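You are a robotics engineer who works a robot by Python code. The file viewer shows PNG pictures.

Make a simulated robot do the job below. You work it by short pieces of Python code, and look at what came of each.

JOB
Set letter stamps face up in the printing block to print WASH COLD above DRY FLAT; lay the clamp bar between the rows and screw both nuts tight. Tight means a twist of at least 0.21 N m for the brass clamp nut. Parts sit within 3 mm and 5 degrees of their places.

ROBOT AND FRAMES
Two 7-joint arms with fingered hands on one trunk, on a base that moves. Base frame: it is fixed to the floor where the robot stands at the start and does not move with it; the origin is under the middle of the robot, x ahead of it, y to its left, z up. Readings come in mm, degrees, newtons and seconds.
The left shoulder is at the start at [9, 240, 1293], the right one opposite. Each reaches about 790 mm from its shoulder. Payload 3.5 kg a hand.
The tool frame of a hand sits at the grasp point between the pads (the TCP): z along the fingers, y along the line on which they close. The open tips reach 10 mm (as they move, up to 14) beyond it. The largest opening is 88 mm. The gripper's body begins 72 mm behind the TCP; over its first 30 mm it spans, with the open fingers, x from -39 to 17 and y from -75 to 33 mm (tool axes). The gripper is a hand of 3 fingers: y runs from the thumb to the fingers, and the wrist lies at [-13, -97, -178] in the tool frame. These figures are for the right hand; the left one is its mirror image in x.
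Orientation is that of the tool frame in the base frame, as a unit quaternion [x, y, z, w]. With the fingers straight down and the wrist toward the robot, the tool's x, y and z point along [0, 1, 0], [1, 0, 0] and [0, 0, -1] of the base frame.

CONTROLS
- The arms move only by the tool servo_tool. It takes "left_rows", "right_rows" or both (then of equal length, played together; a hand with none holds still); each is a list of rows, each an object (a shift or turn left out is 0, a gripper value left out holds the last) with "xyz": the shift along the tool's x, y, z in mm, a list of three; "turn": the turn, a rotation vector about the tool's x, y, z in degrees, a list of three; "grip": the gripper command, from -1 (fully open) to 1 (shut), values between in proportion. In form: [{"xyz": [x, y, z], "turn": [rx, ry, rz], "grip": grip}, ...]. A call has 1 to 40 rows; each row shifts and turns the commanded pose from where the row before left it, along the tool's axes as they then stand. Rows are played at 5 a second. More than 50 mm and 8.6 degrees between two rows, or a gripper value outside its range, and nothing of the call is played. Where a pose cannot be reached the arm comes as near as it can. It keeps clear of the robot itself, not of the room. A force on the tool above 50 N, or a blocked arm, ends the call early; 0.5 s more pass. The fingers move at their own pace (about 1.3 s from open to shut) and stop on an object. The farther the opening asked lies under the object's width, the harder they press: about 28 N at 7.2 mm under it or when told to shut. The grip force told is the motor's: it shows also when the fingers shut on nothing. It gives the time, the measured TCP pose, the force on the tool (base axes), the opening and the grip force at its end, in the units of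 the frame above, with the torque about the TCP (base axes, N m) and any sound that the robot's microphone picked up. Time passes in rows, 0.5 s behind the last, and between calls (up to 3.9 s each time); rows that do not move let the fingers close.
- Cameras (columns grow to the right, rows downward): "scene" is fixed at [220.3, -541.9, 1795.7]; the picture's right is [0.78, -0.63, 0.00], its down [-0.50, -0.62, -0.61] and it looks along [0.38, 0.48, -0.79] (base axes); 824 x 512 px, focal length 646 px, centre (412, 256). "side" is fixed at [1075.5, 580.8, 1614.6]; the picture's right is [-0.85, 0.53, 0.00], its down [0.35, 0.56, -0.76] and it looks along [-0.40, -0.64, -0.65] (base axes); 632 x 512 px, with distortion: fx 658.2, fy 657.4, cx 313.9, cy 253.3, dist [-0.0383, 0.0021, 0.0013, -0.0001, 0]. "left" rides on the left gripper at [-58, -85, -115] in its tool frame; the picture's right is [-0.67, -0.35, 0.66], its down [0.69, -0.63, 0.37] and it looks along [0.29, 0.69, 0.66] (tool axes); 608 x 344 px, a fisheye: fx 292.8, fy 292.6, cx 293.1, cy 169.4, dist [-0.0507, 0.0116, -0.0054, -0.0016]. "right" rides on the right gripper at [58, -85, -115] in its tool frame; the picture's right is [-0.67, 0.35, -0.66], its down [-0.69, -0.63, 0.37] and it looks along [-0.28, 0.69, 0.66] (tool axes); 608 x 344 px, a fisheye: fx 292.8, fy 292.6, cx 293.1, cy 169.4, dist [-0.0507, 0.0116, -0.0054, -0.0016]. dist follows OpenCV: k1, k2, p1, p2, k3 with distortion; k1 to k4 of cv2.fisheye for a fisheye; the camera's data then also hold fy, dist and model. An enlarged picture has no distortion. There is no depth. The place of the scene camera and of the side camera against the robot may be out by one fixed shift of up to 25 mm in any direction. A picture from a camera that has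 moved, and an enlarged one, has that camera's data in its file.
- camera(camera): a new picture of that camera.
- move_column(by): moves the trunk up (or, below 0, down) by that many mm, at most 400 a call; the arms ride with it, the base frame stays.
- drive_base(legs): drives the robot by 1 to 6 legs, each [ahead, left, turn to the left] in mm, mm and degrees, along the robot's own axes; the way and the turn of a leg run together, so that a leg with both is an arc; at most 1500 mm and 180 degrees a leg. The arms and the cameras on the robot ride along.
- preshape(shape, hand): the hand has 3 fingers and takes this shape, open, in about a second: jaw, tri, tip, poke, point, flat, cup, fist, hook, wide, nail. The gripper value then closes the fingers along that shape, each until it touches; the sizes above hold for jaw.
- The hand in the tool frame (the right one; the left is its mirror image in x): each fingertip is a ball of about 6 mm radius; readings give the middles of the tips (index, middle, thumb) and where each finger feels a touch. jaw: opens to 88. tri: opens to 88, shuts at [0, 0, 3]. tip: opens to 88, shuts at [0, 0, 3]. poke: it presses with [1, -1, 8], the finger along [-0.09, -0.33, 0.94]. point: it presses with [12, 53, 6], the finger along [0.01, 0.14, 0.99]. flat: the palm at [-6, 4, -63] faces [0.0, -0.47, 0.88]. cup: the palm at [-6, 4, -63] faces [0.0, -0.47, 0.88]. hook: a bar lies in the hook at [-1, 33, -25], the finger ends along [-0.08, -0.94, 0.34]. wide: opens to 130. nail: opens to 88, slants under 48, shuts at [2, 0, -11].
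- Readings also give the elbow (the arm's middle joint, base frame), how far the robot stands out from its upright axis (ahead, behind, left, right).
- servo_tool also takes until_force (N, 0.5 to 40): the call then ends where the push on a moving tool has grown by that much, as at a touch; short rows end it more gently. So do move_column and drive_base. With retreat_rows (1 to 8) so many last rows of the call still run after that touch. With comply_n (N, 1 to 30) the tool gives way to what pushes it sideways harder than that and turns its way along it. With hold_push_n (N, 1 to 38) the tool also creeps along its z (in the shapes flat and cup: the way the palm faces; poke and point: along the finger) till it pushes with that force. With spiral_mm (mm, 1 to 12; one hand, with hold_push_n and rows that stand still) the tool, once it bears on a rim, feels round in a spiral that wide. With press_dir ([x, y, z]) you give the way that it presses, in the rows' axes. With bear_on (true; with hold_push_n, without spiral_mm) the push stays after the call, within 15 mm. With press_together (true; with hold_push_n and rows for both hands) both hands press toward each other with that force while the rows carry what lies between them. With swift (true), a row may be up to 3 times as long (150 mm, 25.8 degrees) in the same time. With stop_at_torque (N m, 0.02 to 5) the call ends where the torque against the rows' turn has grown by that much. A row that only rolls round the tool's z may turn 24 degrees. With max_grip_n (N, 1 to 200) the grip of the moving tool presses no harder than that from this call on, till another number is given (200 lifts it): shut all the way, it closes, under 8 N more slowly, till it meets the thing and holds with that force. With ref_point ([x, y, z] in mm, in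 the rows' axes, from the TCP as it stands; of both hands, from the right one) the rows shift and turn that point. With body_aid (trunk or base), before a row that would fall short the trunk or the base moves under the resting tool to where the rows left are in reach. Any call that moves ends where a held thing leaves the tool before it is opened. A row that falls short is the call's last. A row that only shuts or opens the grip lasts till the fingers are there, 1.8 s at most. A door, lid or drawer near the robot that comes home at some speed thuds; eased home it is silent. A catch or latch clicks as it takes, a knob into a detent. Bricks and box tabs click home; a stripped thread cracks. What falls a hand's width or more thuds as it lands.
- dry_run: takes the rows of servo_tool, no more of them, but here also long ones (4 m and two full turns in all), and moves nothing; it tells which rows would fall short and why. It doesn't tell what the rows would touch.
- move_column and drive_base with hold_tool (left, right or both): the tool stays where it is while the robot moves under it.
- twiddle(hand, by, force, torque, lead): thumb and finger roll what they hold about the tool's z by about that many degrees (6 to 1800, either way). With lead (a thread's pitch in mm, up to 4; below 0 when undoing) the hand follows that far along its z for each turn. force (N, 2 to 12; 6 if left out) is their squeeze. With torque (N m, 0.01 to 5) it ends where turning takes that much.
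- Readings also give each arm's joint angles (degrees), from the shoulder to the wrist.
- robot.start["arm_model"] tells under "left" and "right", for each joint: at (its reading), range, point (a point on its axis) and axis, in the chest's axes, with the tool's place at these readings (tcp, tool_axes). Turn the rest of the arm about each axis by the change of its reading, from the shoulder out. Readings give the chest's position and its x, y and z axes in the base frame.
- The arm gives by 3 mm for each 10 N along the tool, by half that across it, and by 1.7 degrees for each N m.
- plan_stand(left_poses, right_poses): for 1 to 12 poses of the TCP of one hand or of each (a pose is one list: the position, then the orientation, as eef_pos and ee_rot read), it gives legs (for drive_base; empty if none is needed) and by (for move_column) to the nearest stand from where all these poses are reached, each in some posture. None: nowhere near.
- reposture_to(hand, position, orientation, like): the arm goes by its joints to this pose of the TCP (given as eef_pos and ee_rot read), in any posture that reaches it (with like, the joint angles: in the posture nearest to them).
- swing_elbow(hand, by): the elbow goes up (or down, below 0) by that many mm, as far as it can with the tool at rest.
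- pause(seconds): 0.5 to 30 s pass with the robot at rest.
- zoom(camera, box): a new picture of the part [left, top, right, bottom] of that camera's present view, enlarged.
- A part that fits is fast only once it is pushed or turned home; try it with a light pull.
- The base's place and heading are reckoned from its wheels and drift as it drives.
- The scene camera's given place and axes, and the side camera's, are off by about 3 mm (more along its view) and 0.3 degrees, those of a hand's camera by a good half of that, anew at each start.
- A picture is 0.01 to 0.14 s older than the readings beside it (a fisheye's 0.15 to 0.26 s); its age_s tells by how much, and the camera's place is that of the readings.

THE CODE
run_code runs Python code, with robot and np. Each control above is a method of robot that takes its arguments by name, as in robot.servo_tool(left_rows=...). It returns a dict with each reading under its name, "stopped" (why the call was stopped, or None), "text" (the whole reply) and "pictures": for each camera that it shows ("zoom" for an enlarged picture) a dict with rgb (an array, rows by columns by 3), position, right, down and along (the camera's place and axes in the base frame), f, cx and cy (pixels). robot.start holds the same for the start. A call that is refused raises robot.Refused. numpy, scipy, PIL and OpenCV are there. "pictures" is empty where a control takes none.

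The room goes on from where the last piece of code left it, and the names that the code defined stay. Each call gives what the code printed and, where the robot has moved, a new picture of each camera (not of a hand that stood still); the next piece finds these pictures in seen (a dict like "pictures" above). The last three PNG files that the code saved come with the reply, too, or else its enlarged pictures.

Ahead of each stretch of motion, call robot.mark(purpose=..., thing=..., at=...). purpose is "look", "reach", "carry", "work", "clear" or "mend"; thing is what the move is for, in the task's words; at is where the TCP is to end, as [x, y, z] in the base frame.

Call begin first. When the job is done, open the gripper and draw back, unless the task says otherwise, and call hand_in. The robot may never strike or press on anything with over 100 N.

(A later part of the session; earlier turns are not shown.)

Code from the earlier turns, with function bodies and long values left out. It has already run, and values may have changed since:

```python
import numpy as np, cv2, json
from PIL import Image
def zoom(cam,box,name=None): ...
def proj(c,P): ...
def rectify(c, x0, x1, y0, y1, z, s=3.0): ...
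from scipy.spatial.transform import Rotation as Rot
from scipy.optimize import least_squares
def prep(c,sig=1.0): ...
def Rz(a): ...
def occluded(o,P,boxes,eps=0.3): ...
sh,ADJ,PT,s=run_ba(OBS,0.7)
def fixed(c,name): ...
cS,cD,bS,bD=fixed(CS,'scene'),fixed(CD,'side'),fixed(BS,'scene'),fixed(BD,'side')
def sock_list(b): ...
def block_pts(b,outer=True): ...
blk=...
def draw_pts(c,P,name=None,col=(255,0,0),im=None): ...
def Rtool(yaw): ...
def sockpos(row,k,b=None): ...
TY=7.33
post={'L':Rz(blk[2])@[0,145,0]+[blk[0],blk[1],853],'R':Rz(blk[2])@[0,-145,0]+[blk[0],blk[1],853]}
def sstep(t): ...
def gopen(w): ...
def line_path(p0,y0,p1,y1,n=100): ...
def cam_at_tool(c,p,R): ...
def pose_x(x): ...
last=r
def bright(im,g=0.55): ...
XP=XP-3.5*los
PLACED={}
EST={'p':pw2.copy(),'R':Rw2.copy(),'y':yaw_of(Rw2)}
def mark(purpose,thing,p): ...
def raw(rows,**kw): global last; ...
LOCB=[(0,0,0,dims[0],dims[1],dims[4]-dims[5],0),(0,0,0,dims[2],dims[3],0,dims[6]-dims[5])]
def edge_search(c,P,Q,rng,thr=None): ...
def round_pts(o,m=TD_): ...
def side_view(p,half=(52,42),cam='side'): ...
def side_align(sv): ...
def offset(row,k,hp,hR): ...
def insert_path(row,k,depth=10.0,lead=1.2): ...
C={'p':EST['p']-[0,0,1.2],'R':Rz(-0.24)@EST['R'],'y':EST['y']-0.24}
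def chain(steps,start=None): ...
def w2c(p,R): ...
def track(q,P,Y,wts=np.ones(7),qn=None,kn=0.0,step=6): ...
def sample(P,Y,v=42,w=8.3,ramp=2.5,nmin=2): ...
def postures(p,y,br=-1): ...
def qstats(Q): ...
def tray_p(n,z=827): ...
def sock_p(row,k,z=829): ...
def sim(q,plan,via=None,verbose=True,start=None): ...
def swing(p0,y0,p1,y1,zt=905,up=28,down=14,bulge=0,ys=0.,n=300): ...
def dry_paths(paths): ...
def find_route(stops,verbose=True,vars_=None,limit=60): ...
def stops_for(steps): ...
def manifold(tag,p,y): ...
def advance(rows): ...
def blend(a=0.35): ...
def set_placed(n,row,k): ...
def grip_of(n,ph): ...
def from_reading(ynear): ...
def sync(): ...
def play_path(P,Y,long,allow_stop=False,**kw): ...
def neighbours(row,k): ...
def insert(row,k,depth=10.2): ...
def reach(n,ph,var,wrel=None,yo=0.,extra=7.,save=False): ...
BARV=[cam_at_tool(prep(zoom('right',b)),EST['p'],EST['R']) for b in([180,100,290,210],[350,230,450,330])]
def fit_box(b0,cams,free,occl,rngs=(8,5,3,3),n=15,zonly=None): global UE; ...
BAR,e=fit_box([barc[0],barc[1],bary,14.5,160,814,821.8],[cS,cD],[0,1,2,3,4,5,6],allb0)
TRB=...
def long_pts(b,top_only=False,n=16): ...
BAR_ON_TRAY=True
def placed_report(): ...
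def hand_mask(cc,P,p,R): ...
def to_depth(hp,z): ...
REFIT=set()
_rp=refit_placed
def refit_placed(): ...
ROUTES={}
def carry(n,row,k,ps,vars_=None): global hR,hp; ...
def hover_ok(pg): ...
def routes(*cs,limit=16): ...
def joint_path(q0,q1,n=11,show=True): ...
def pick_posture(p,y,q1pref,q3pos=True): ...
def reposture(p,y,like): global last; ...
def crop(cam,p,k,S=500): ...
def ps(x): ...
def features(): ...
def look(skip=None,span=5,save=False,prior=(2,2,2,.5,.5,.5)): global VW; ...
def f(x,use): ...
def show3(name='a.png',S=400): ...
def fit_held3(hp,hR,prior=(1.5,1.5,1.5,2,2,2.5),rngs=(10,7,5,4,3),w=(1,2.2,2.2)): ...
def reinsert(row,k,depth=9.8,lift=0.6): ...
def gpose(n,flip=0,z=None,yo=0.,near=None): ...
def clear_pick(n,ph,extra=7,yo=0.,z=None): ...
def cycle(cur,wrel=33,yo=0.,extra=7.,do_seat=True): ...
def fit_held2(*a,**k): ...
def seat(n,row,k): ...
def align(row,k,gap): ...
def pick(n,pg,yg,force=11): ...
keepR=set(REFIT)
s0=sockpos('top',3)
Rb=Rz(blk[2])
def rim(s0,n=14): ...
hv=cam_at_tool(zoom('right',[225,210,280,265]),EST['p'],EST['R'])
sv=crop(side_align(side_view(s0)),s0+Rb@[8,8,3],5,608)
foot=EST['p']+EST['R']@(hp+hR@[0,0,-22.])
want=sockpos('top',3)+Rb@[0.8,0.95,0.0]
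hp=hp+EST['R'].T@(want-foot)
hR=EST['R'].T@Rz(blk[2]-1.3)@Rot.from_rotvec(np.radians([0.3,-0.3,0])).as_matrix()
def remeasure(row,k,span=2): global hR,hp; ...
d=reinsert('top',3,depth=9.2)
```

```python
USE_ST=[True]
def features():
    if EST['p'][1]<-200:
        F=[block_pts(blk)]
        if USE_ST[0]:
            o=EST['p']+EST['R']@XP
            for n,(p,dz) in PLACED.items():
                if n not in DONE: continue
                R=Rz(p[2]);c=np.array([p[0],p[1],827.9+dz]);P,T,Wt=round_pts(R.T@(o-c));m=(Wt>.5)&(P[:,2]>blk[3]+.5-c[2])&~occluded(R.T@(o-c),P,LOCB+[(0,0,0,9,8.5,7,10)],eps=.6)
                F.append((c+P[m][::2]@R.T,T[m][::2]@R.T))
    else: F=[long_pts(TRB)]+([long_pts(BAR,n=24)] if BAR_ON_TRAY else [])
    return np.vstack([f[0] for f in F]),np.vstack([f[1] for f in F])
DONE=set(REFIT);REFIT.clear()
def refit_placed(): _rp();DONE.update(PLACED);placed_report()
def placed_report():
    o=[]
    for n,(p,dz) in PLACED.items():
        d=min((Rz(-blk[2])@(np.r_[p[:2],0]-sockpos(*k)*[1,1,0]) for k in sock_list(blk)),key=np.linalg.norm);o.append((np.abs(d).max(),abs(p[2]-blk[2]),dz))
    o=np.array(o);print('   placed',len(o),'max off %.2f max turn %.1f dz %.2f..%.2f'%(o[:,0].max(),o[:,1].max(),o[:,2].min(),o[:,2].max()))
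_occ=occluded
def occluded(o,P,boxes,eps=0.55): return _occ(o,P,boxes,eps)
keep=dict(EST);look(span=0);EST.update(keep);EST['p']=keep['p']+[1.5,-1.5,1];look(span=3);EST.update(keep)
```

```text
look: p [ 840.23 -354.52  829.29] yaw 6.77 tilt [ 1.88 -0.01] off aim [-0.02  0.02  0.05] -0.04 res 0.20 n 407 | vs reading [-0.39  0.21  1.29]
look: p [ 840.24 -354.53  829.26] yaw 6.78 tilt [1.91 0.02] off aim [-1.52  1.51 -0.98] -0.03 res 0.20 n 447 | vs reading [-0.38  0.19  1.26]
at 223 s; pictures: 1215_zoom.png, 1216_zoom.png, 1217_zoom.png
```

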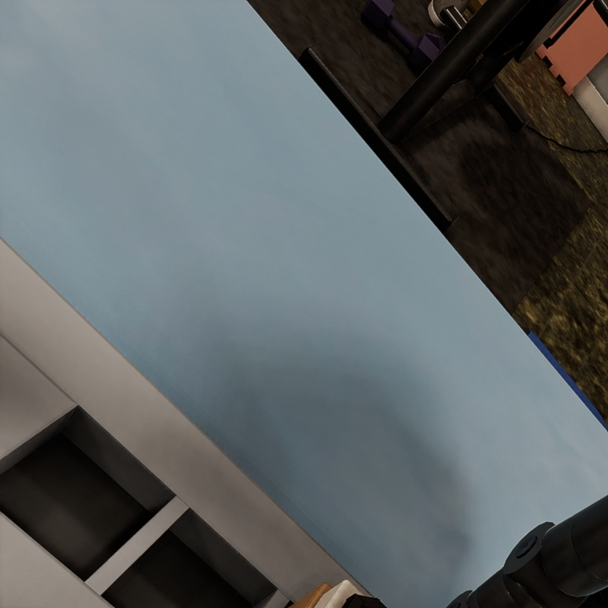

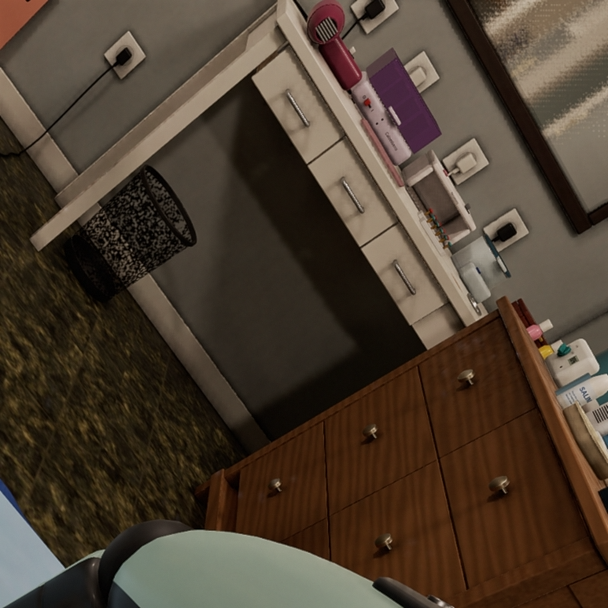

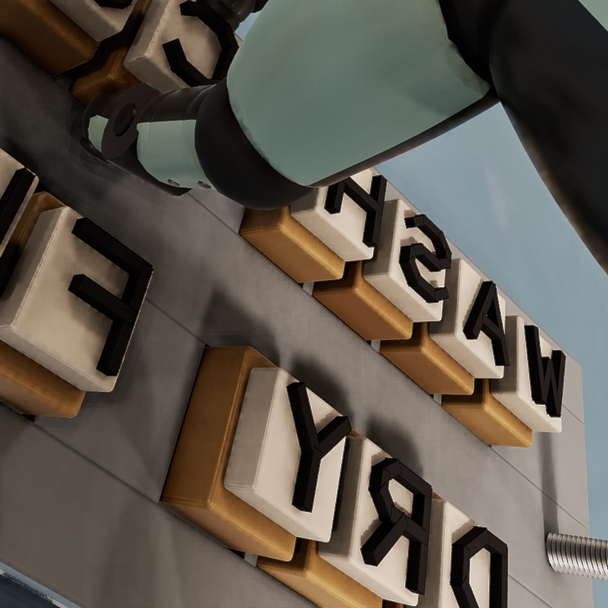

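```python
cycle(('T',8,'bot',0,0))
routes(('L1',7,'top',1,0))
```

```text
stop=None p=[ 833.1 -366.5  832.3] yaw=5.68 tilt=[ 1.87 -0.15] F=[-0.6, 0.1, -0.6] w=33.6 gf=0.0 q=[-59, 5, 46, 97, 38, -39, 47] el=[494, -482, 1132]
21 rows stop=None p=[661.6 196.3 851.9] yaw=13.65 tilt=[0.23 0.11] F=[-0.1, -0.1, -0.4] w=33.6 gf=0.0 q=[11, 18, 14, 86, 13, -104, 103] el=[539, -124, 1016] | reading-aim [ 3.07  0.48 -3.2 ]
look: p [659.34 204.89 849.22] yaw 14.70 tilt [0.12 0.13] off aim [ 3.22  1.1  -2.98] -0.30 res 0.37 n 197 | vs reading [0.15 0.61 0.23]
   seen-commanded [ 3.23  1.1  -2.98] [ 0.13 -0.12 -0.3 ]
   placed 12 max off 0.56 max turn 2.0 dz 2.56..2.80
8 rows stop=None p=[661.  194.9 830.4] yaw=13.97 tilt=[-0.12 -0.34] F=[-0.5, 0.4, 0.5] w=20.7 gf=11.1 q=[10, 18, 12, 82, 11, -100, 103] el=[541, -126, 1016] | reading-aim [ 1.27 -1.34  1.3 ]
   touch [[4.8, 13.5, 2.7], [-9.1, 13.4, 4.2], [0.8, -12.2, 2.7]]
look: p [658.6  201.69 825.35] yaw 15.18 tilt [0.14 0.66] off aim [ 1.26 -2.52 -0.85] 0.17 res 0.20 n 97 | vs reading [-0.01 -1.18 -2.15]
   seen-commanded [ 3.38 -1.76 -2.79] [ 0.74 -0.21 -0.02]
   as it stood [ 0.71 -1.83 -2.6 ]
held: p [ 0.76  0.49 -2.5 ] twist -1.37 tilt [0.23 0.46] res 0.52 [54, 68] scores [83, 84, 87]
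{'bulge': None}
19 rows stop=None p=[ 775.1 -296.   869. ] yaw=7.70 tilt=[-0.38 -0.43] F=[0.7, 0.6, 0.1] w=20.3 gf=11.0 q=[-65, 5, 37, 118, 30, -54, 69] el=[484, -495, 1157] | reading-aim [0.77 0.76 3.45]
look: p [ 781.18 -287.71  866.19] yaw 8.93 tilt [-0.43 -0.36] off aim [ 0.9  -0.92  3.54] 0.23 res 0.21 n 251 | vs reading [ 0.14 -1.68  0.09]
   seen-commanded [ 0.89 -0.93  3.54] [-0.36  0.43  0.23]
held: p [-0.6   0.59 -1.11] twist -2.87 tilt [-0.57  0.51] res 0.78 [59, 101] scores [96, 83, 94]
foot vs socket (up,left,z) [ 0.71 -2.19 27.16] turn -1.26 lean [ 1.   -0.26]
7 rows stop=None p=[ 775.5 -295.   842.7] yaw=8.93 tilt=[ 0.77 -0.51] F=[0.6, -0.1, 0.1] w=20.3 gf=11.0 q=[-62, 3, 35, 113, 24, -50, 67] el=[477, -489, 1140] | reading-aim [ 1.3   1.06 -1.53]
look: p [ 780.11 -284.25  840.4 ] yaw 9.99 tilt [ 0.57 -0.28] off aim [ 0.3   1.34 -0.93] -0.21 res 0.14 n 141 | vs reading [-1.32  0.77  0.6 ]
   seen-commanded [0.43 1.12 1.37] [-0.03  0.31 -0.06]
held: p [-1.07  0.67 -0.94] twist -3.04 tilt [-1.61  0.65] res 0.45 [72, 102] scores [134]
foot vs socket (up,left,z) [0.49 1.3  1.21] turn -0.38 lean [ 0.19 -1.23]
stop=None p=[ 773.7 -294.4  832.3] yaw=9.26 tilt=[ 1.33 -1.44] F=[0.4, -0.1, 0.9] w=20.4 gf=11.0 q=[-60, 3, 35, 112, 21, -49, 66] el=[476, -482, 1132]
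    {'right_touch': [[4.8, 12.8, 2.5], [-9.0, 13.4, 3.7], [1.2, -12.8, 2.8]]}
look: p [ 779.21 -284.93  830.21] yaw 10.52 tilt [ 1.03 -1.19] off aim [-0.44  0.24  1.04] 0.14 res 0.13 n 101 | vs reading [-0.4  -0.48  0.82]
   seen-commanded [-0.16  1.07  2.07] [0.25 0.13 0.1 ]
held: p [-1.22  0.71 -0.61] twist -2.89 tilt [-0.74  1.07] res 0.50 [56, 81] scores [103]
foot vs socket (up,left,z) [-0.44 -0.12 -9.29] turn 0.29 lean [0.24 0.64]
SEATED T
('L1', 7, 'top', 1, 0) route [{'bulge': None}, {'bulge': None}] 2
at 241 s; pictures: scene, right, side, b.png
```

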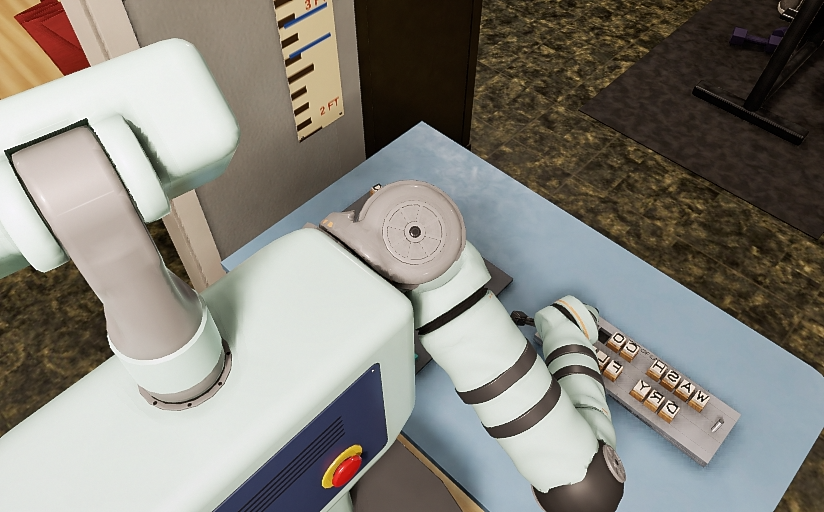

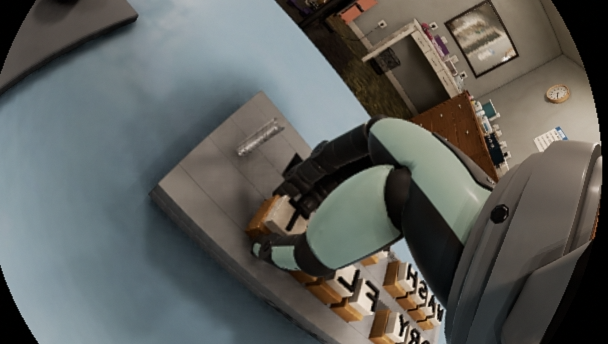

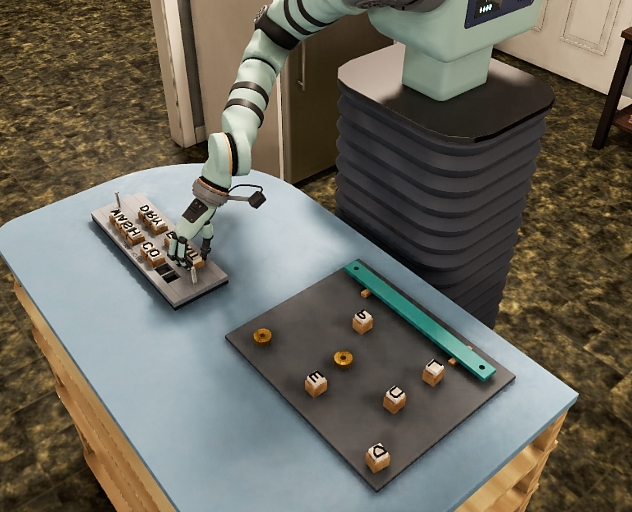

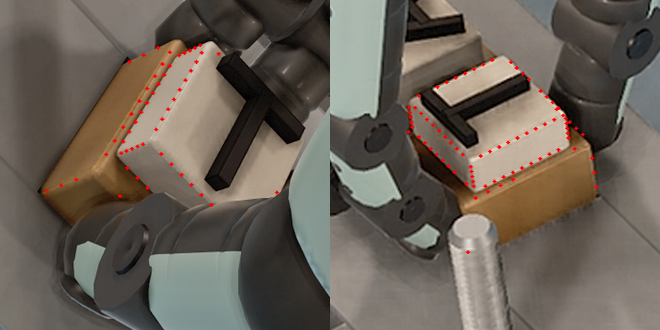

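```python
cycle(('L1',7,'top',1,0))
routes(('D1',-9,'top',0,180))
```

```text
stop=None p=[ 774.2 -294.8  833.4] yaw=9.26 tilt=[ 1.33 -1.44] F=[0.1, -0.4, -0.2] w=30.8 gf=0.1 q=[-61, 2, 35, 112, 21, -49, 66] el=[473, -483, 1132]
18 rows stop=None p=[577.2 130.5 852.6] yaw=13.24 tilt=[ 0.22 -0.46] F=[0.5, 0.7, -0.7] w=30.8 gf=0.1 q=[0, 14, 1, 104, 18, -120, 120] el=[526, -187, 997] | reading-aim [ 2.24  1.21 -2.5 ]
look: p [576.19 137.66 849.67] yaw 14.34 tilt [ 0.06 -0.2 ] off aim [ 2.51  1.82 -2.53] -0.06 res 0.38 n 270 | vs reading [ 0.27  0.61 -0.03]
   seen-commanded [ 2.51  1.83 -2.53] [-0.2  -0.06 -0.07]
   placed 13 max off 0.57 max turn 2.0 dz 2.56..2.79
8 rows stop=None p=[576.  129.3 827.5] yaw=13.24 tilt=[ 0.22 -0.46] F=[0.2, -1.3, 0.3] w=21.4 gf=11.0 q=[-1, 14, -1, 99, 16, -115, 121] el=[529, -189, 1001] | reading-aim [ 0.11 -0.7  -1.6 ]
   touch [[4.7, 14.3, 2.6], [-10.1, 12.8, 2.6], [-0.5, -12.3, 2.3]]
look: p [574.92 135.17 822.99] yaw 14.58 tilt [ 0.6  -0.48] off aim [ 0.29 -1.36 -3.21] 0.18 res 0.33 n 145 | vs reading [ 0.18 -0.66 -1.61]
   seen-commanded [ 1.94 -0.23 -4.86] [-0.61 -0.63  0.14]
   as it stood [-1.09 -1.   -4.96]
held: p [-1.54  0.29 -4.96] twist -2.64 tilt [-0.08  1.5 ] res 0.47 [74, 56] scores [102, 102, 104]
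{'bulge': None}
19 rows stop=None p=[ 826.5 -314.3  863.2] yaw=8.51 tilt=[ 0.26 -0.22] F=[-0.1, 0.2, 0.8] w=21.6 gf=11.5 q=[-64, 11, 40, 107, 36, -47, 62] el=[521, -490, 1160] | reading-aim [-0.64  0.49  0.12]
look: p [ 832.98 -304.88  861.3 ] yaw 9.70 tilt [ 0.1  -0.14] off aim [-0.41 -0.94  1.12] -0.26 res 0.25 n 442 | vs reading [ 0.24 -1.43  1.  ]
   seen-commanded [-0.41 -0.94  1.14] [-0.15 -0.11 -0.26]
held: p [-1.3  -0.22 -5.27] twist -2.60 tilt [-0.75  1.05] res 0.54 [73, 57] scores [97, 98, 96]
foot vs socket (up,left,z) [-0.87 -0.44 26.42] turn -0.23 lean [ 0.99 -0.55]
7 rows stop=None p=[ 826.  -314.5  838.9] yaw=9.01 tilt=[ 0.87 -0.74] F=[-0.2, 0.4, 0.3] w=21.9 gf=11.3 q=[-61, 10, 39, 103, 32, -44, 60] el=[513, -483, 1141] | reading-aim [-1.11  0.71 -1.17]
look: p [ 832.39 -303.48  837.01] yaw 10.21 tilt [ 0.91 -0.61] off aim [-1.08  0.74 -0.16] 0.26 res 0.26 n 304 | vs reading [0.14 0.18 1.01]
   seen-commanded [-1.2   0.24  0.58] [-0.14  0.18  0.1 ]
held: p [-1.81  0.43 -3.85] twist -1.36 tilt [-0.12  0.64] res 0.45 [74, 113] scores [142]
foot vs socket (up,left,z) [-0.19  0.14  0.75] turn 1.51 lean [-0.18  0.63]
stop=None p=[ 826.7 -315.2  832.2] yaw=7.70 tilt=[ 0.58 -0.2 ] F=[1.4, -0.2, 1.0] w=22.0 gf=10.9 q=[-59, 10, 39, 102, 31, -44, 61] el=[513, -479, 1137]
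    {'right_touch': [[5.3, 12.6, 2.6], [-8.8, 13.3, 3.0], [1.1, -13.7, 1.8]]}
look: p [ 832.58 -304.17  829.27] yaw 8.88 tilt [ 0.56 -0.22] off aim [-0.14 -0.4   0.85] 0.20 res 0.32 n 265 | vs reading [-0.38  0.18 -0.03]
   seen-commanded [-1.06 -0.24  1.28] [-0.31  0.23  0.27]
held: p [-1.48  0.37 -3.74] twist -2.40 tilt [0.22 0.69] res 0.53 [59, 94] scores [106]
foot vs socket (up,left,z) [-0.3  -0.25 -7.13] turn -0.84 lean [0.16 0.53]
SEATED L1
('D1', -9, 'top', 0, 180) route [{'bulge': None}, {'bulge': None}] 2
at 258 s; pictures: scene, right, side, b.png
```

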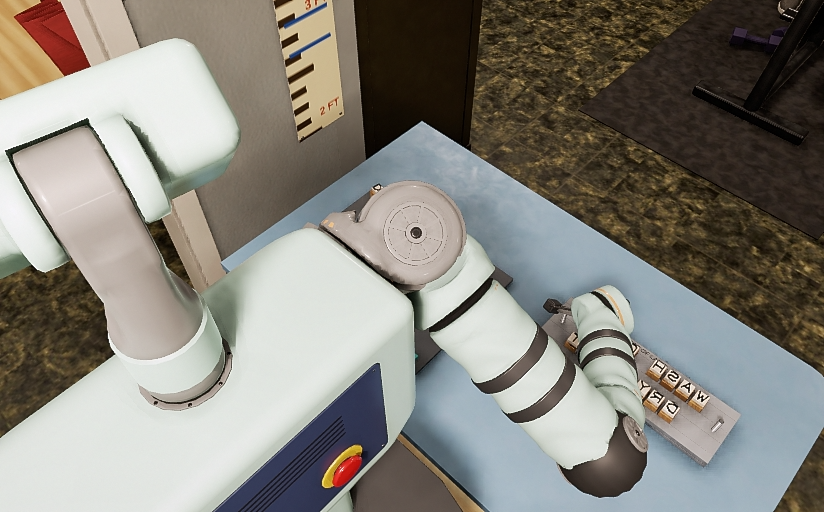

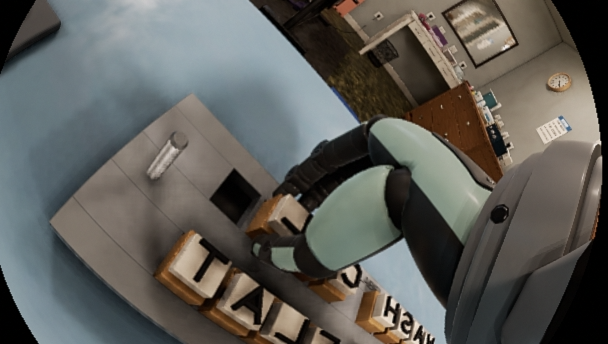

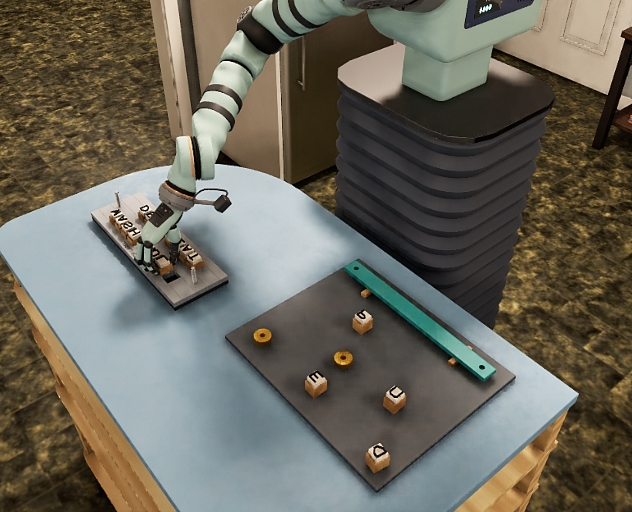

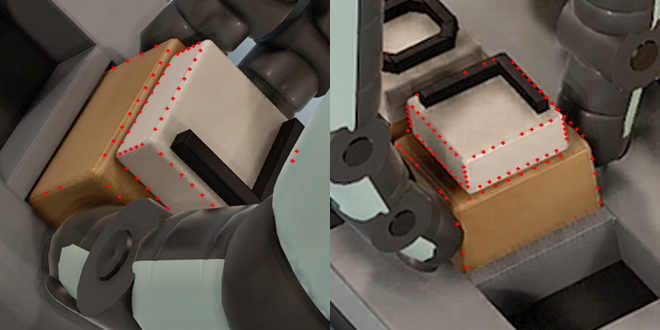

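```python
cycle(('D1',-9,'top',0,180))
```

```text
stop=None p=[ 826.4 -314.6  833. ] yaw=7.70 tilt=[ 0.58 -0.2 ] F=[-0.2, -0.5, 0.0] w=33.3 gf=0.1 q=[-59, 10, 39, 102, 31, -44, 61] el=[516, -480, 1134]
19 rows stop=None p=[737.3 199.4 856.1] yaw=-2.76 tilt=[0.33 0.15] F=[0.5, 0.8, 0.6] w=33.4 gf=0.0 q=[17, 24, 20, 71, 14, -105, 112] el=[567, -89, 1039] | reading-aim [ 1.97 -0.89  1.  ]
look: p [733.1  210.92 852.73] yaw -1.40 tilt [0.33 0.56] off aim [0.25 1.37 0.53] 0.14 res 0.56 n 141 | vs reading [-1.72  2.26 -0.47]
   seen-commanded [0.25 1.37 0.52] [ 0.56 -0.33  0.14]
   placed 14 max off 0.44 max turn 1.9 dz 2.44..2.81
9 rows stop=None p=[738.1 201.3 827.8] yaw=-2.59 tilt=[-0.09 -0.57] F=[0.3, 0.0, 0.0] w=22.0 gf=10.5 q=[18, 24, 18, 64, 12, -99, 113] el=[566, -83, 1045] | reading-aim [ 2.64  0.5  -1.3 ]
   touch [[5.3, 12.8, 2.8], [-9.4, 11.8, 2.5], [0.1, -13.4, 2.3]]
look: p [735.31 207.42 823.22] yaw -1.48 tilt [0.39 0.5 ] off aim [ 2.36 -2.65 -2.98] 0.06 res 0.25 n 29 | vs reading [-0.28 -3.15 -1.68]
   seen-commanded [ 2.63 -1.59 -2.65] [ 0.86 -0.61  0.15]
   as it stood [ 0.11 -2.48 -4.74]
held: p [-0.51 -0.52 -4.12] twist -1.74 tilt [ 0.6  -0.13] res 0.63 [61, 87] scores [102, 103, 69]
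{'bulge': None}
29 rows stop=None p=[ 823.3 -292.6  867.7] yaw=-172.46 tilt=[-0.15 -0.17] F=[0.0, -0.1, -0.5] w=20.6 gf=10.9 q=[-48, 46, 36, 64, 132, -125, -113] el=[686, -384, 1170] | reading-aim [-0.53 -1.3   3.77]
look: p [ 829.1  -282.79  864.15] yaw -171.25 tilt [-0.07 -0.21] off aim [-0.61 -2.29  3.12] -0.33 res 0.40 n 729 | vs reading [-0.08 -0.98 -0.65]
   seen-commanded [-0.58 -2.28  3.11] [-0.21  0.07 -0.32]
held: p [-1.76  0.57 -2.42] twist -0.60 tilt [1.93 1.59] res 0.73 [54, 84] scores [91, 64, 89]
foot vs socket (up,left,z) [-1.4  -0.5  26.43] turn 0.83 lean [-1.45 -1.77]
7 rows stop=None p=[ 822.2 -291.6  843.8] yaw=-173.29 tilt=[-1.26 -2.1 ] F=[0.4, 0.0, -0.1] w=21.5 gf=11.2 q=[-42, 46, 33, 57, 129, -125, -115] el=[687, -360, 1155] | reading-aim [-2.35  0.94  0.82]
look: p [ 829.18 -279.55  840.38] yaw -172.13 tilt [-1.1  -2.21] off aim [-1.62  1.91  0.3 ] -0.00 res 0.34 n 633 | vs reading [ 1.12  1.28 -0.52]
   seen-commanded [-1.62  0.67  2.32] [-0.22 -0.16 -0.21]
held: p [-2.15 -0.95 -3.57] twist -2.33 tilt [-0.08  0.49] res 0.56 [65, 107] scores [130]
foot vs socket (up,left,z) [-0.18  1.74  3.71] turn -1.77 lean [0.89 2.13]
5 rows stop=None p=[ 822.7 -292.7  840.5] yaw=-171.56 tilt=[-0.96 -0.23] F=[-0.2, 0.2, -0.3] w=21.5 gf=11.1 q=[-42, 46, 34, 57, 128, -125, -118] el=[685, -364, 1148] | reading-aim [-0.81 -0.49 -0.58]
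look: p [ 829.45 -281.75  838.43] yaw -170.46 tilt [-0.89 -0.22] off aim [0.   0.23 0.25] -0.11 res 0.38 n 634 | vs reading [0.88 0.17 0.83]
   seen-commanded [-1.16  0.17  1.99] [-0.39  0.27 -0.26]
held: p [-2.25 -0.98 -3.66] twist -1.97 tilt [-0.49  0.36] res 0.54 [60, 104] scores [127]
foot vs socket (up,left,z) [-0.11  0.11  1.92] turn 0.25 lean [0.53 0.59]
stop=None p=[ 824.6 -294.4  831.7] yaw=-171.81 tilt=[-0.44  0.54] F=[-0.2, -0.2, -0.8] w=21.3 gf=10.8 q=[-41, 45, 34, 56, 126, -123, -120] el=[685, -360, 1144]
    {'right_touch': [[4.9, 12.2, 3.2], [-9.6, 12.6, 2.6], [-0.1, -14.4, 1.3]]}
look: p [ 829.65 -281.46  828.41] yaw -170.45 tilt [-0.38  0.45] off aim [0.22 0.59 0.04] 0.25 res 0.40 n 589 | vs reading [-0.86  2.13 -0.39]
   seen-commanded [-0.68  0.67  1.54] [-0.27  0.14  0.05]
held: p [-2.15 -0.68 -3.49] twist -2.77 tilt [-0.03  0.44] res 0.46 [50, 93] scores [106]
foot vs socket (up,left,z) [ 0.04  0.64 -8.23] turn -0.56 lean [-0.12 -0.49]
SEATED D1
at 278 s; pictures: scene, right, side, b.png
```

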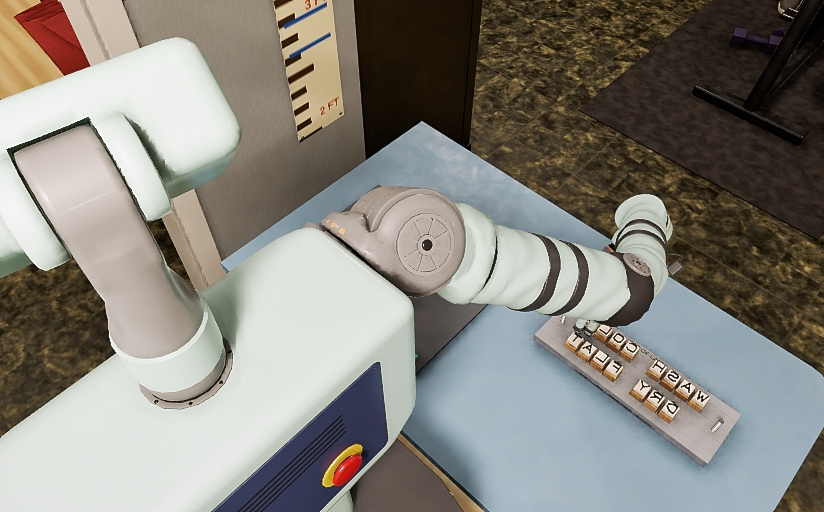

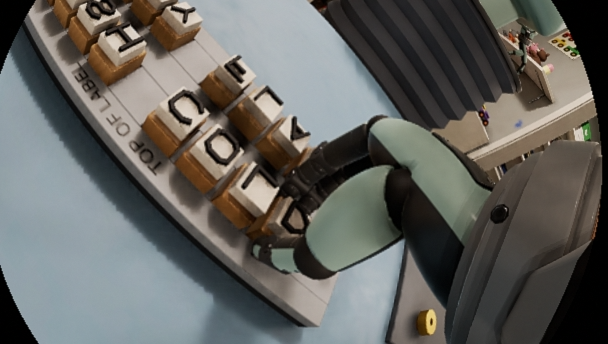

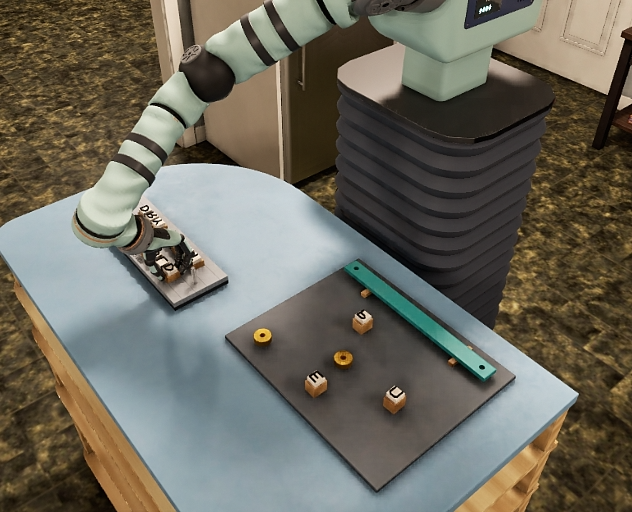

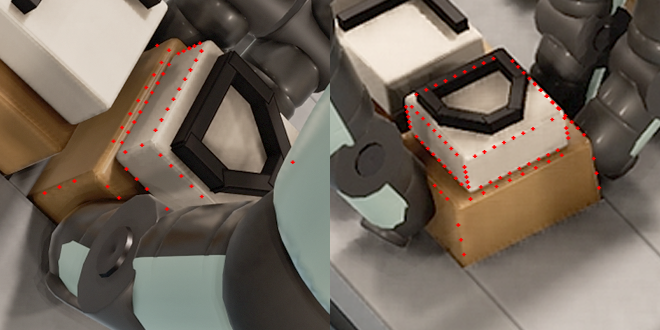

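```python
def fit_circle(cams,c0,r0,free=(0,1,2,3),ang=(0,360),rngs=(5,3,2),n=48):
    x=np.r_[c0,r0].astype(float);free=list(free);a=np.radians(np.linspace(*ang,n,endpoint=False));U=np.c_[np.cos(a),np.sin(a),0*a];T=np.c_[-np.sin(a),np.cos(a),0*a]
    for rng in rngs:
        P=x[:3]+x[3]*U;D=[(c,)+edge_search(c,P,P+.1*T,rng) for c in cams]
        def f(v):
            y=x.copy();y[free]=v;P=y[:3]+y[3]*U;return np.concatenate([((proj(c,P)-tg)*nn).sum(1)[ok] for c,tg,nn,ok in D])
        s=least_squares(f,x[free],loss='cauchy',f_scale=.6);x[free]=s.x
    return x
hL=fit_circle([cS,cD],PT['holeL'],4.4);hRr=fit_circle([cS,cD],PT['holeR'],4.4);print('holes',hL,hRr,np.linalg.norm(hL[:3]-hRr[:3]))
print('hole by hand cam',fit_circle(BARV[:1],hRr[:3],4.4,free=(0,1,3),rngs=(10,6,4)))
pL=fit_circle([bS,bD],PT['postL'],3.2);pR=fit_circle([bS,bD],post['R'],3.2);print('post tops',pL,pR,np.linalg.norm(pL[:3]-pRr[:3]) if False else np.linalg.norm(pL[:3]-pR[:3]))
NUT={k:fit_circle([cS,cD],PT[k],14.3) for k in('nut1','nut2')};print(NUT,[fit_circle([cS,cD],PT[k],4) for k in('nut1','nut2')])
ims=[draw_pts(crop(c,p[:3],5,300),p[:3]+p[3]*np.c_[np.cos(np.arange(12)*.5236),np.sin(np.arange(12)*.5236),np.zeros(12)]) for c,p in((bS,pL),(bD,pL),(cD,hL),(cS,hL))]
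Image.fromarray(np.hstack(ims)).save('a.png')
bc=np.r_[(hL[:2]+hRr[:2])/2,819];print(bc)
for ph in(180,0):
    print(ph,end=' ');ROUTES['bar',ph]=find_route([(bc,ph+TY),(np.r_[blk[:2],835],ph+TY)],limit=14)
```

```text
holes [505.44 166.26 821.39   4.49] [ 540.81 -121.48  821.95    4.4 ] 289.8999712216524
hole by hand cam [ 541.24 -121.42  821.95    4.42]
post tops [ 800.2  -242.15  854.04    2.95] [ 837.06 -529.69  852.77    3.91] 289.8927611170923
{'nut1': array([675.12,  36.82, 820.18,  14.54]), 'nut2': array([759.49, -70.33, 820.32,  14.58])} [array([675.01,  36.82, 820.47,   4.27]), array([759.44, -70.37, 820.54,   4.25])]
[523.13  22.39 819.  ]
180 route [{'bulge': None}, {'bulge': None}] 2 
0 route [{'bulge': 0}, {'bulge': 0}] 4
at 278 s; pictures: scene, side, a.png
```

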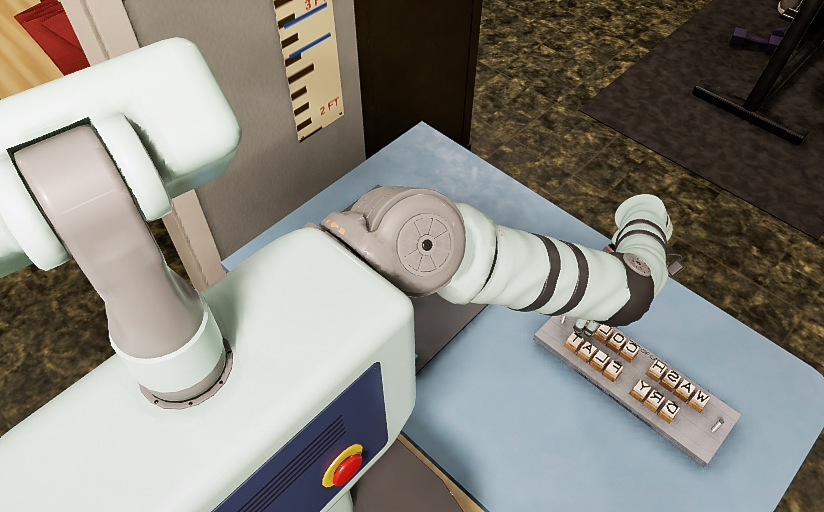

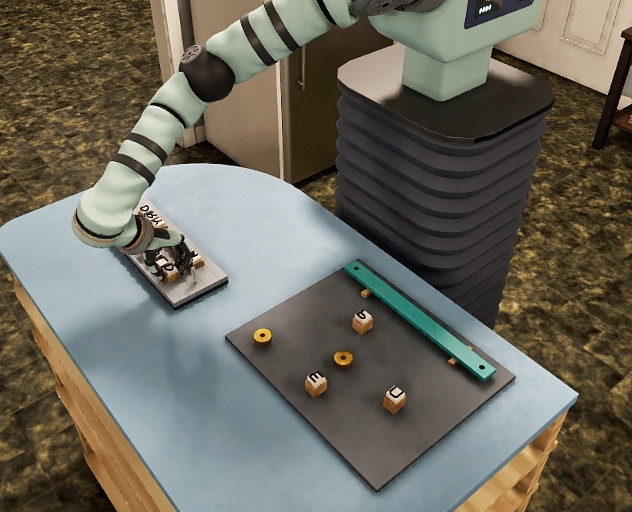

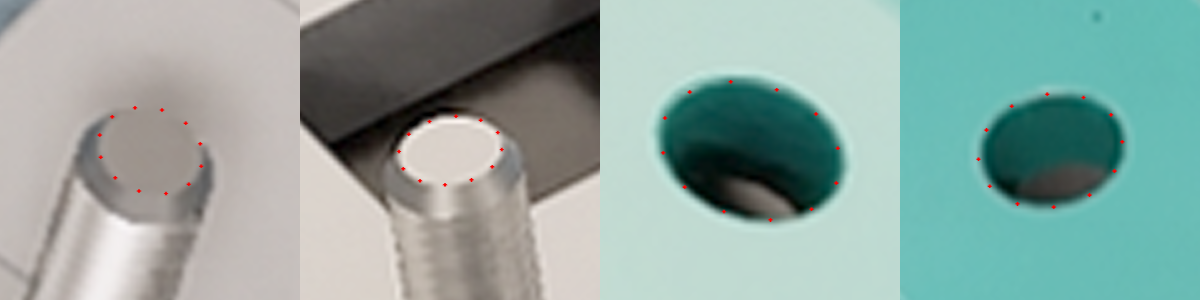

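```python
mark('clear','letter stamp set in the block',C['p']+[0,0,30]);rows=[{'grip':gopen(32),'xyz':[0,0,-0.6]},{'xyz':[0,0,-1.0]}];raw(rows);advance(rows)
bary=np.degrees(np.arctan2(*(hL[:2]-hRr[:2])[::-1]))-90;yg=180+bary;pg=np.r_[bc[:2],819.6]+Rtool(yg)@[2,0,0]
P,Y=swing(C['p'],C['y'],pg+[0,0,20],yg,bulge=None)
mark('reach','clamp bar',pg)
play_path(P,Y,True,g=gopen(38),gat=4)
look(span=6,save=True);blend();refit_placed();print(EST['R'].T@(EST['p']-pg))
print({n:round(float(dz),1) for n,(p,dz) in PLACED.items()})
zb=fixed(zoom('scene',[528,292,748,468]),'scene');Image.fromarray(rectify(zb,730,910,-570,-200,838,s=2.6)[0][:,::-1]).save('c.png')
```

```text
stop=None p=[ 824.5 -293.5  832.6] yaw=-171.81 tilt=[-0.53  0.61] F=[2.6, 0.1, 0.3] w=31.8 gf=0.0 q=[-41, 45, 34, 56, 126, -124, -120] el=[683, -358, 1144]
    {'right_touch': [None, [-9.2, 38.3, -2.2], None]}
17 rows stop=None p=[522.4  15.3 843.8] yaw=-174.00 tilt=[-0.33  0.14] F=[-0.7, -0.6, -0.6] w=36.6 gf=0.1 q=[-14, 42, -1, 104, 108, -99, -58] el=[660, -242, 1071] | reading-aim [-0.29  0.53  1.3 ]
look: p [523.45  21.94 841.33] yaw -172.94 tilt [-0.65  0.16] off aim [0.08 1.54 1.73] 0.05 res 0.25 n 137 | vs reading [0.37 1.01 0.43]
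   seen-commanded [0.09 1.55 1.74] [0.16 0.65 0.04]
   placed 15 max off 0.46 max turn 2.0 dz 2.41..2.79
[ -1.61  -0.03 -21.72]
{'D2': 2.8, 'Y': 2.8, 'W': 2.7, 'A2': 2.7, 'S': 2.7, 'H': 2.6, 'A1': 2.6, 'R': 2.7, 'L2': 2.6, 'F': 2.6, 'O': 2.5, 'C': 2.6, 'T': 2.6, 'L1': 2.6, 'D1': 2.4}
at 284 s; pictures: scene, right, side, a.png, c.png
```

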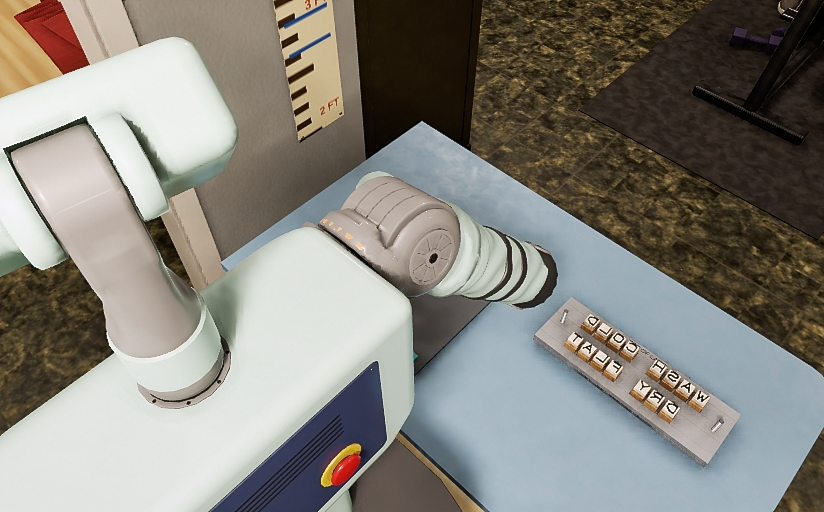

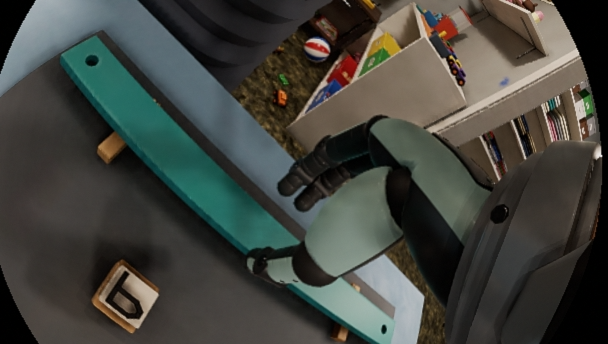

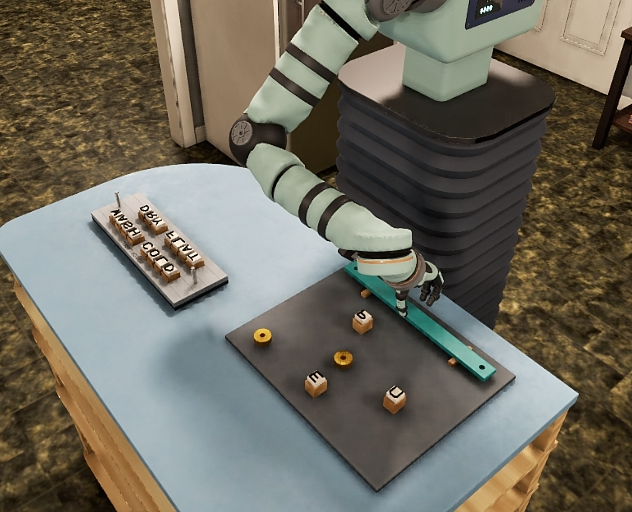

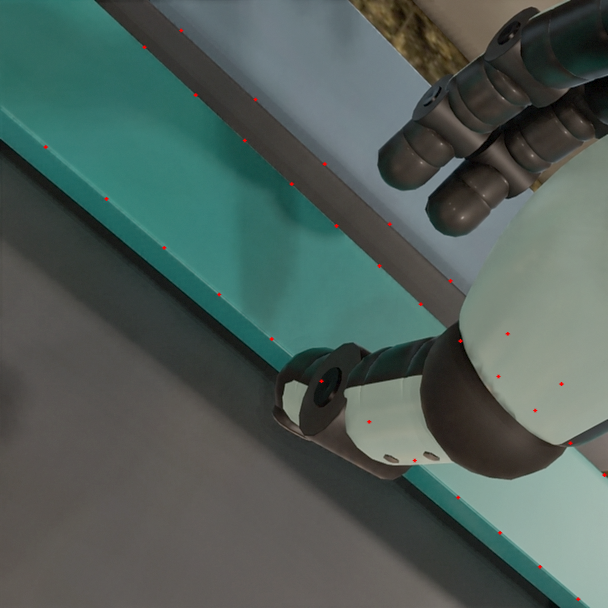

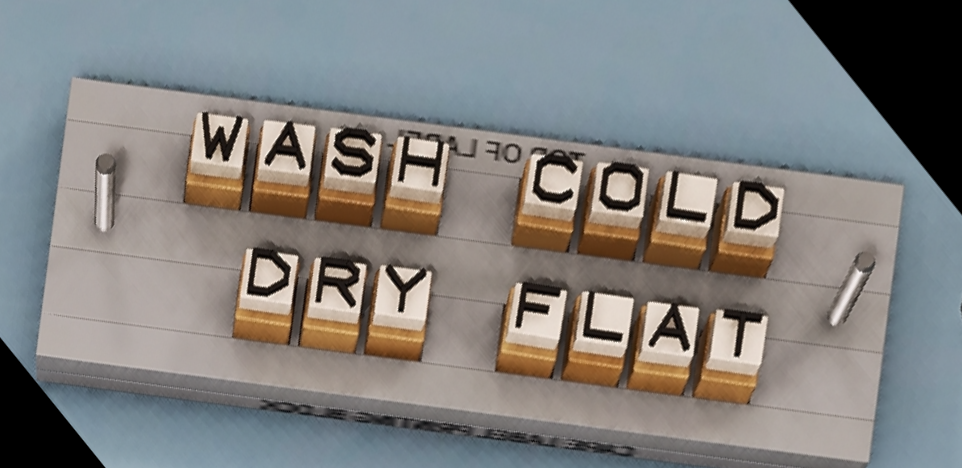

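```python
BW,BL=14.4,160.
def bar_feats(o):
    """edge points of the bar in its own frame (origin: middle of the top face) seen from o"""
    P=[];T=[];Wt=[]
    for s in(-1,1):
        see=(o[0]*s>BW)
        for t in np.linspace(-.97,.97,40):
            P.append((s*BW,t*BL,0));T.append((0,1,0));Wt.append(.5 if see else 1)
            if see: P.append((s*BW,t*BL,-8));T.append((0,1,0));Wt.append(1)
        see=(o[1]*s>BL)
        for t in np.linspace(-.8,.8,6):
            P.append((t*BW,s*BL,0));T.append((1,0,0));Wt.append(.5 if see else 1)
            if see: P.append((t*BW,s*BL,-8));T.append((1,0,0));Wt.append(1)
        for a in np.arange(20)*np.pi/10:
            P.append((4.45*np.cos(a),s*145+4.45*np.sin(a),0));T.append((-np.sin(a),np.cos(a),0));Wt.append(1.3)
    return np.array(P),np.array(T),np.array(Wt)
bp0=np.r_[bc[:2],821.7];bR0=Rz(bary)
for cam in(cS,cD):
    P,T,Wt=bar_feats(bR0.T@(cam['position']-bp0));tg,n,ok=edge_search(cam,bp0+P@bR0.T,bp0+(P+.2*T)@bR0.T,8)
    for nm,m,ax in(('L end',(P[:,1]>159)&(P[:,2]==0),[0,1,0]),('R end',(P[:,1]<-159)&(P[:,2]==0),[0,-1,0]),('far',(P[:,0]>14.3)&(P[:,2]==0),[1,0,0]),('near',(P[:,0]<-14.3)&(P[:,2]==0),[-1,0,0])):
        m=m&ok;a=proj(cam,bp0+P[m]@bR0.T);b=proj(cam,bp0+(P[m]+ax)@bR0.T);print(nm,m.sum(),np.round(np.median(((tg[m]-a)*n[m]).sum(1)/((b-a)*n[m]).sum(1)),2),end='; ')
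    print()
hv1=cam_at_tool(prep(zoom('right',[50,20,130,100])),EST['p'],EST['R']);hv2=cam_at_tool(prep(zoom('right',[340,280,420,344])),EST['p'],EST['R'])
print(fit_circle([hv1],hRr[:3],4.45,free=(0,1),rngs=(12,8,4))-hRr,fit_circle([hv2],hL[:3],4.45,free=(0,1),rngs=(12,8,4))-hL)
P,T,Wt=bar_feats(bR0.T@(hv1['position']-bp0));Image.fromarray(np.hstack([cv2.resize(draw_pts(c,bp0+P@bR0.T),(400,400)) for c in(hv1,hv2)])).save('a.png')
```

```text
L end 6 1.45; R end 6 1.82; far 40 0.1; near 38 -0.11; 
L end 6 1.92; R end 6 1.67; far 40 -0.16; near 40 -0.06; 
[-0.03  0.94  0.    0.05] [-0.03  0.68  0.   -0.04]
at 284 s; pictures: a.png
```

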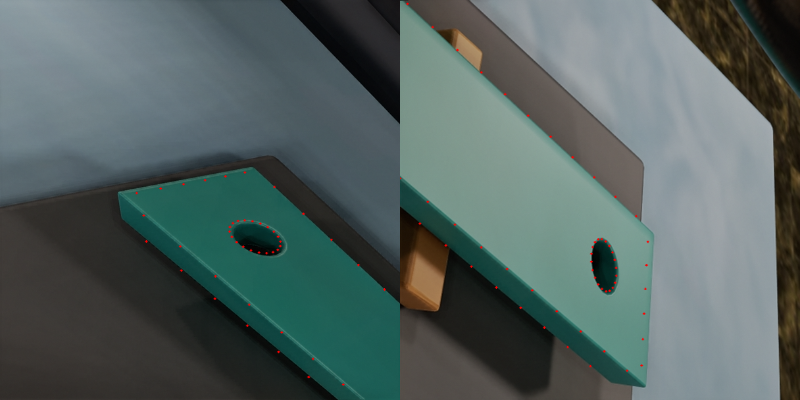

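```python
BL=161.8;BAR=np.array([bc[0],bc[1],bary,BW,BL,814.,821.7]);look(span=2)
hv=cam_at_tool(prep(zoom('right',[130,130,250,250])),EST['p'],EST['R'])
for z in(-6,-7,-8):
    P=bp0+np.c_[np.full(12,BW),np.linspace(-70,-10,12),np.full(12,z)]@bR0.T;tg,n,ok=edge_search(hv,P,P+bR0[:,1]*.2,5)
    a=proj(hv,P);b=proj(hv,P+[0,0,1]);print(z,ok.sum(),np.round(z+np.median((((tg-a)*n).sum(1)/((b-a)*n).sum(1))[ok]),2) if ok.any() else None)
pg[2]=820.3
q=pg.copy();q[:2]+=0.3*(EST['p'][:2]-pg[:2]);P,Y=line_path(EST['p'],EST['y'],q+[0,0,.6],yg);s=np.linspace(0,1,100);P[:,:2]=EST['p'][:2]+np.outer(sstep(s/.5),q[:2]-EST['p'][:2])
play_path(P,Y,False,skw=dict(v=7,ramp=2));look(span=3,save=True);blend(.25);print(EST['R'].T@(EST['p']-pg),last['right_fingertips'])
```

```text
look: p [523.33  21.69 841.14] yaw -172.73 tilt [-0.62 -0.1 ] off aim [-0.12 -0.26 -0.18] 0.22 res 0.29 n 140 | vs reading [0.25 0.75 0.24]
-6 0 None
-7 12 -7.48
-8 12 -7.48
7 rows stop=None p=[523.8  14.9 823.3] yaw=-174.57 tilt=[0.39 0.26] F=[0.2, -0.3, 0.2] w=36.6 gf=0.2 q=[-14, 39, -1, 100, 105, -97, -61] el=[648, -245, 1062] | reading-aim [ 1.13 -0.23 -0.5 ]
look: p [524.03  19.73 820.59] yaw -173.23 tilt [-0.07 -0.11] off aim [ 0.67 -1.06 -0.31] -0.24 res 0.29 n 132 | vs reading [-0.46 -0.82  0.19]
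   seen-commanded [ 0.47 -0.36  0.64] [-0.27  0.46  0.01]
[ 0.75 -0.58 -0.29] [[5.5, 24.7, 3.4], [-9.7, 25.1, 3.3], [0.1, -26.1, 1.9]]
at 286 s; pictures: scene, right, side, a.png
```

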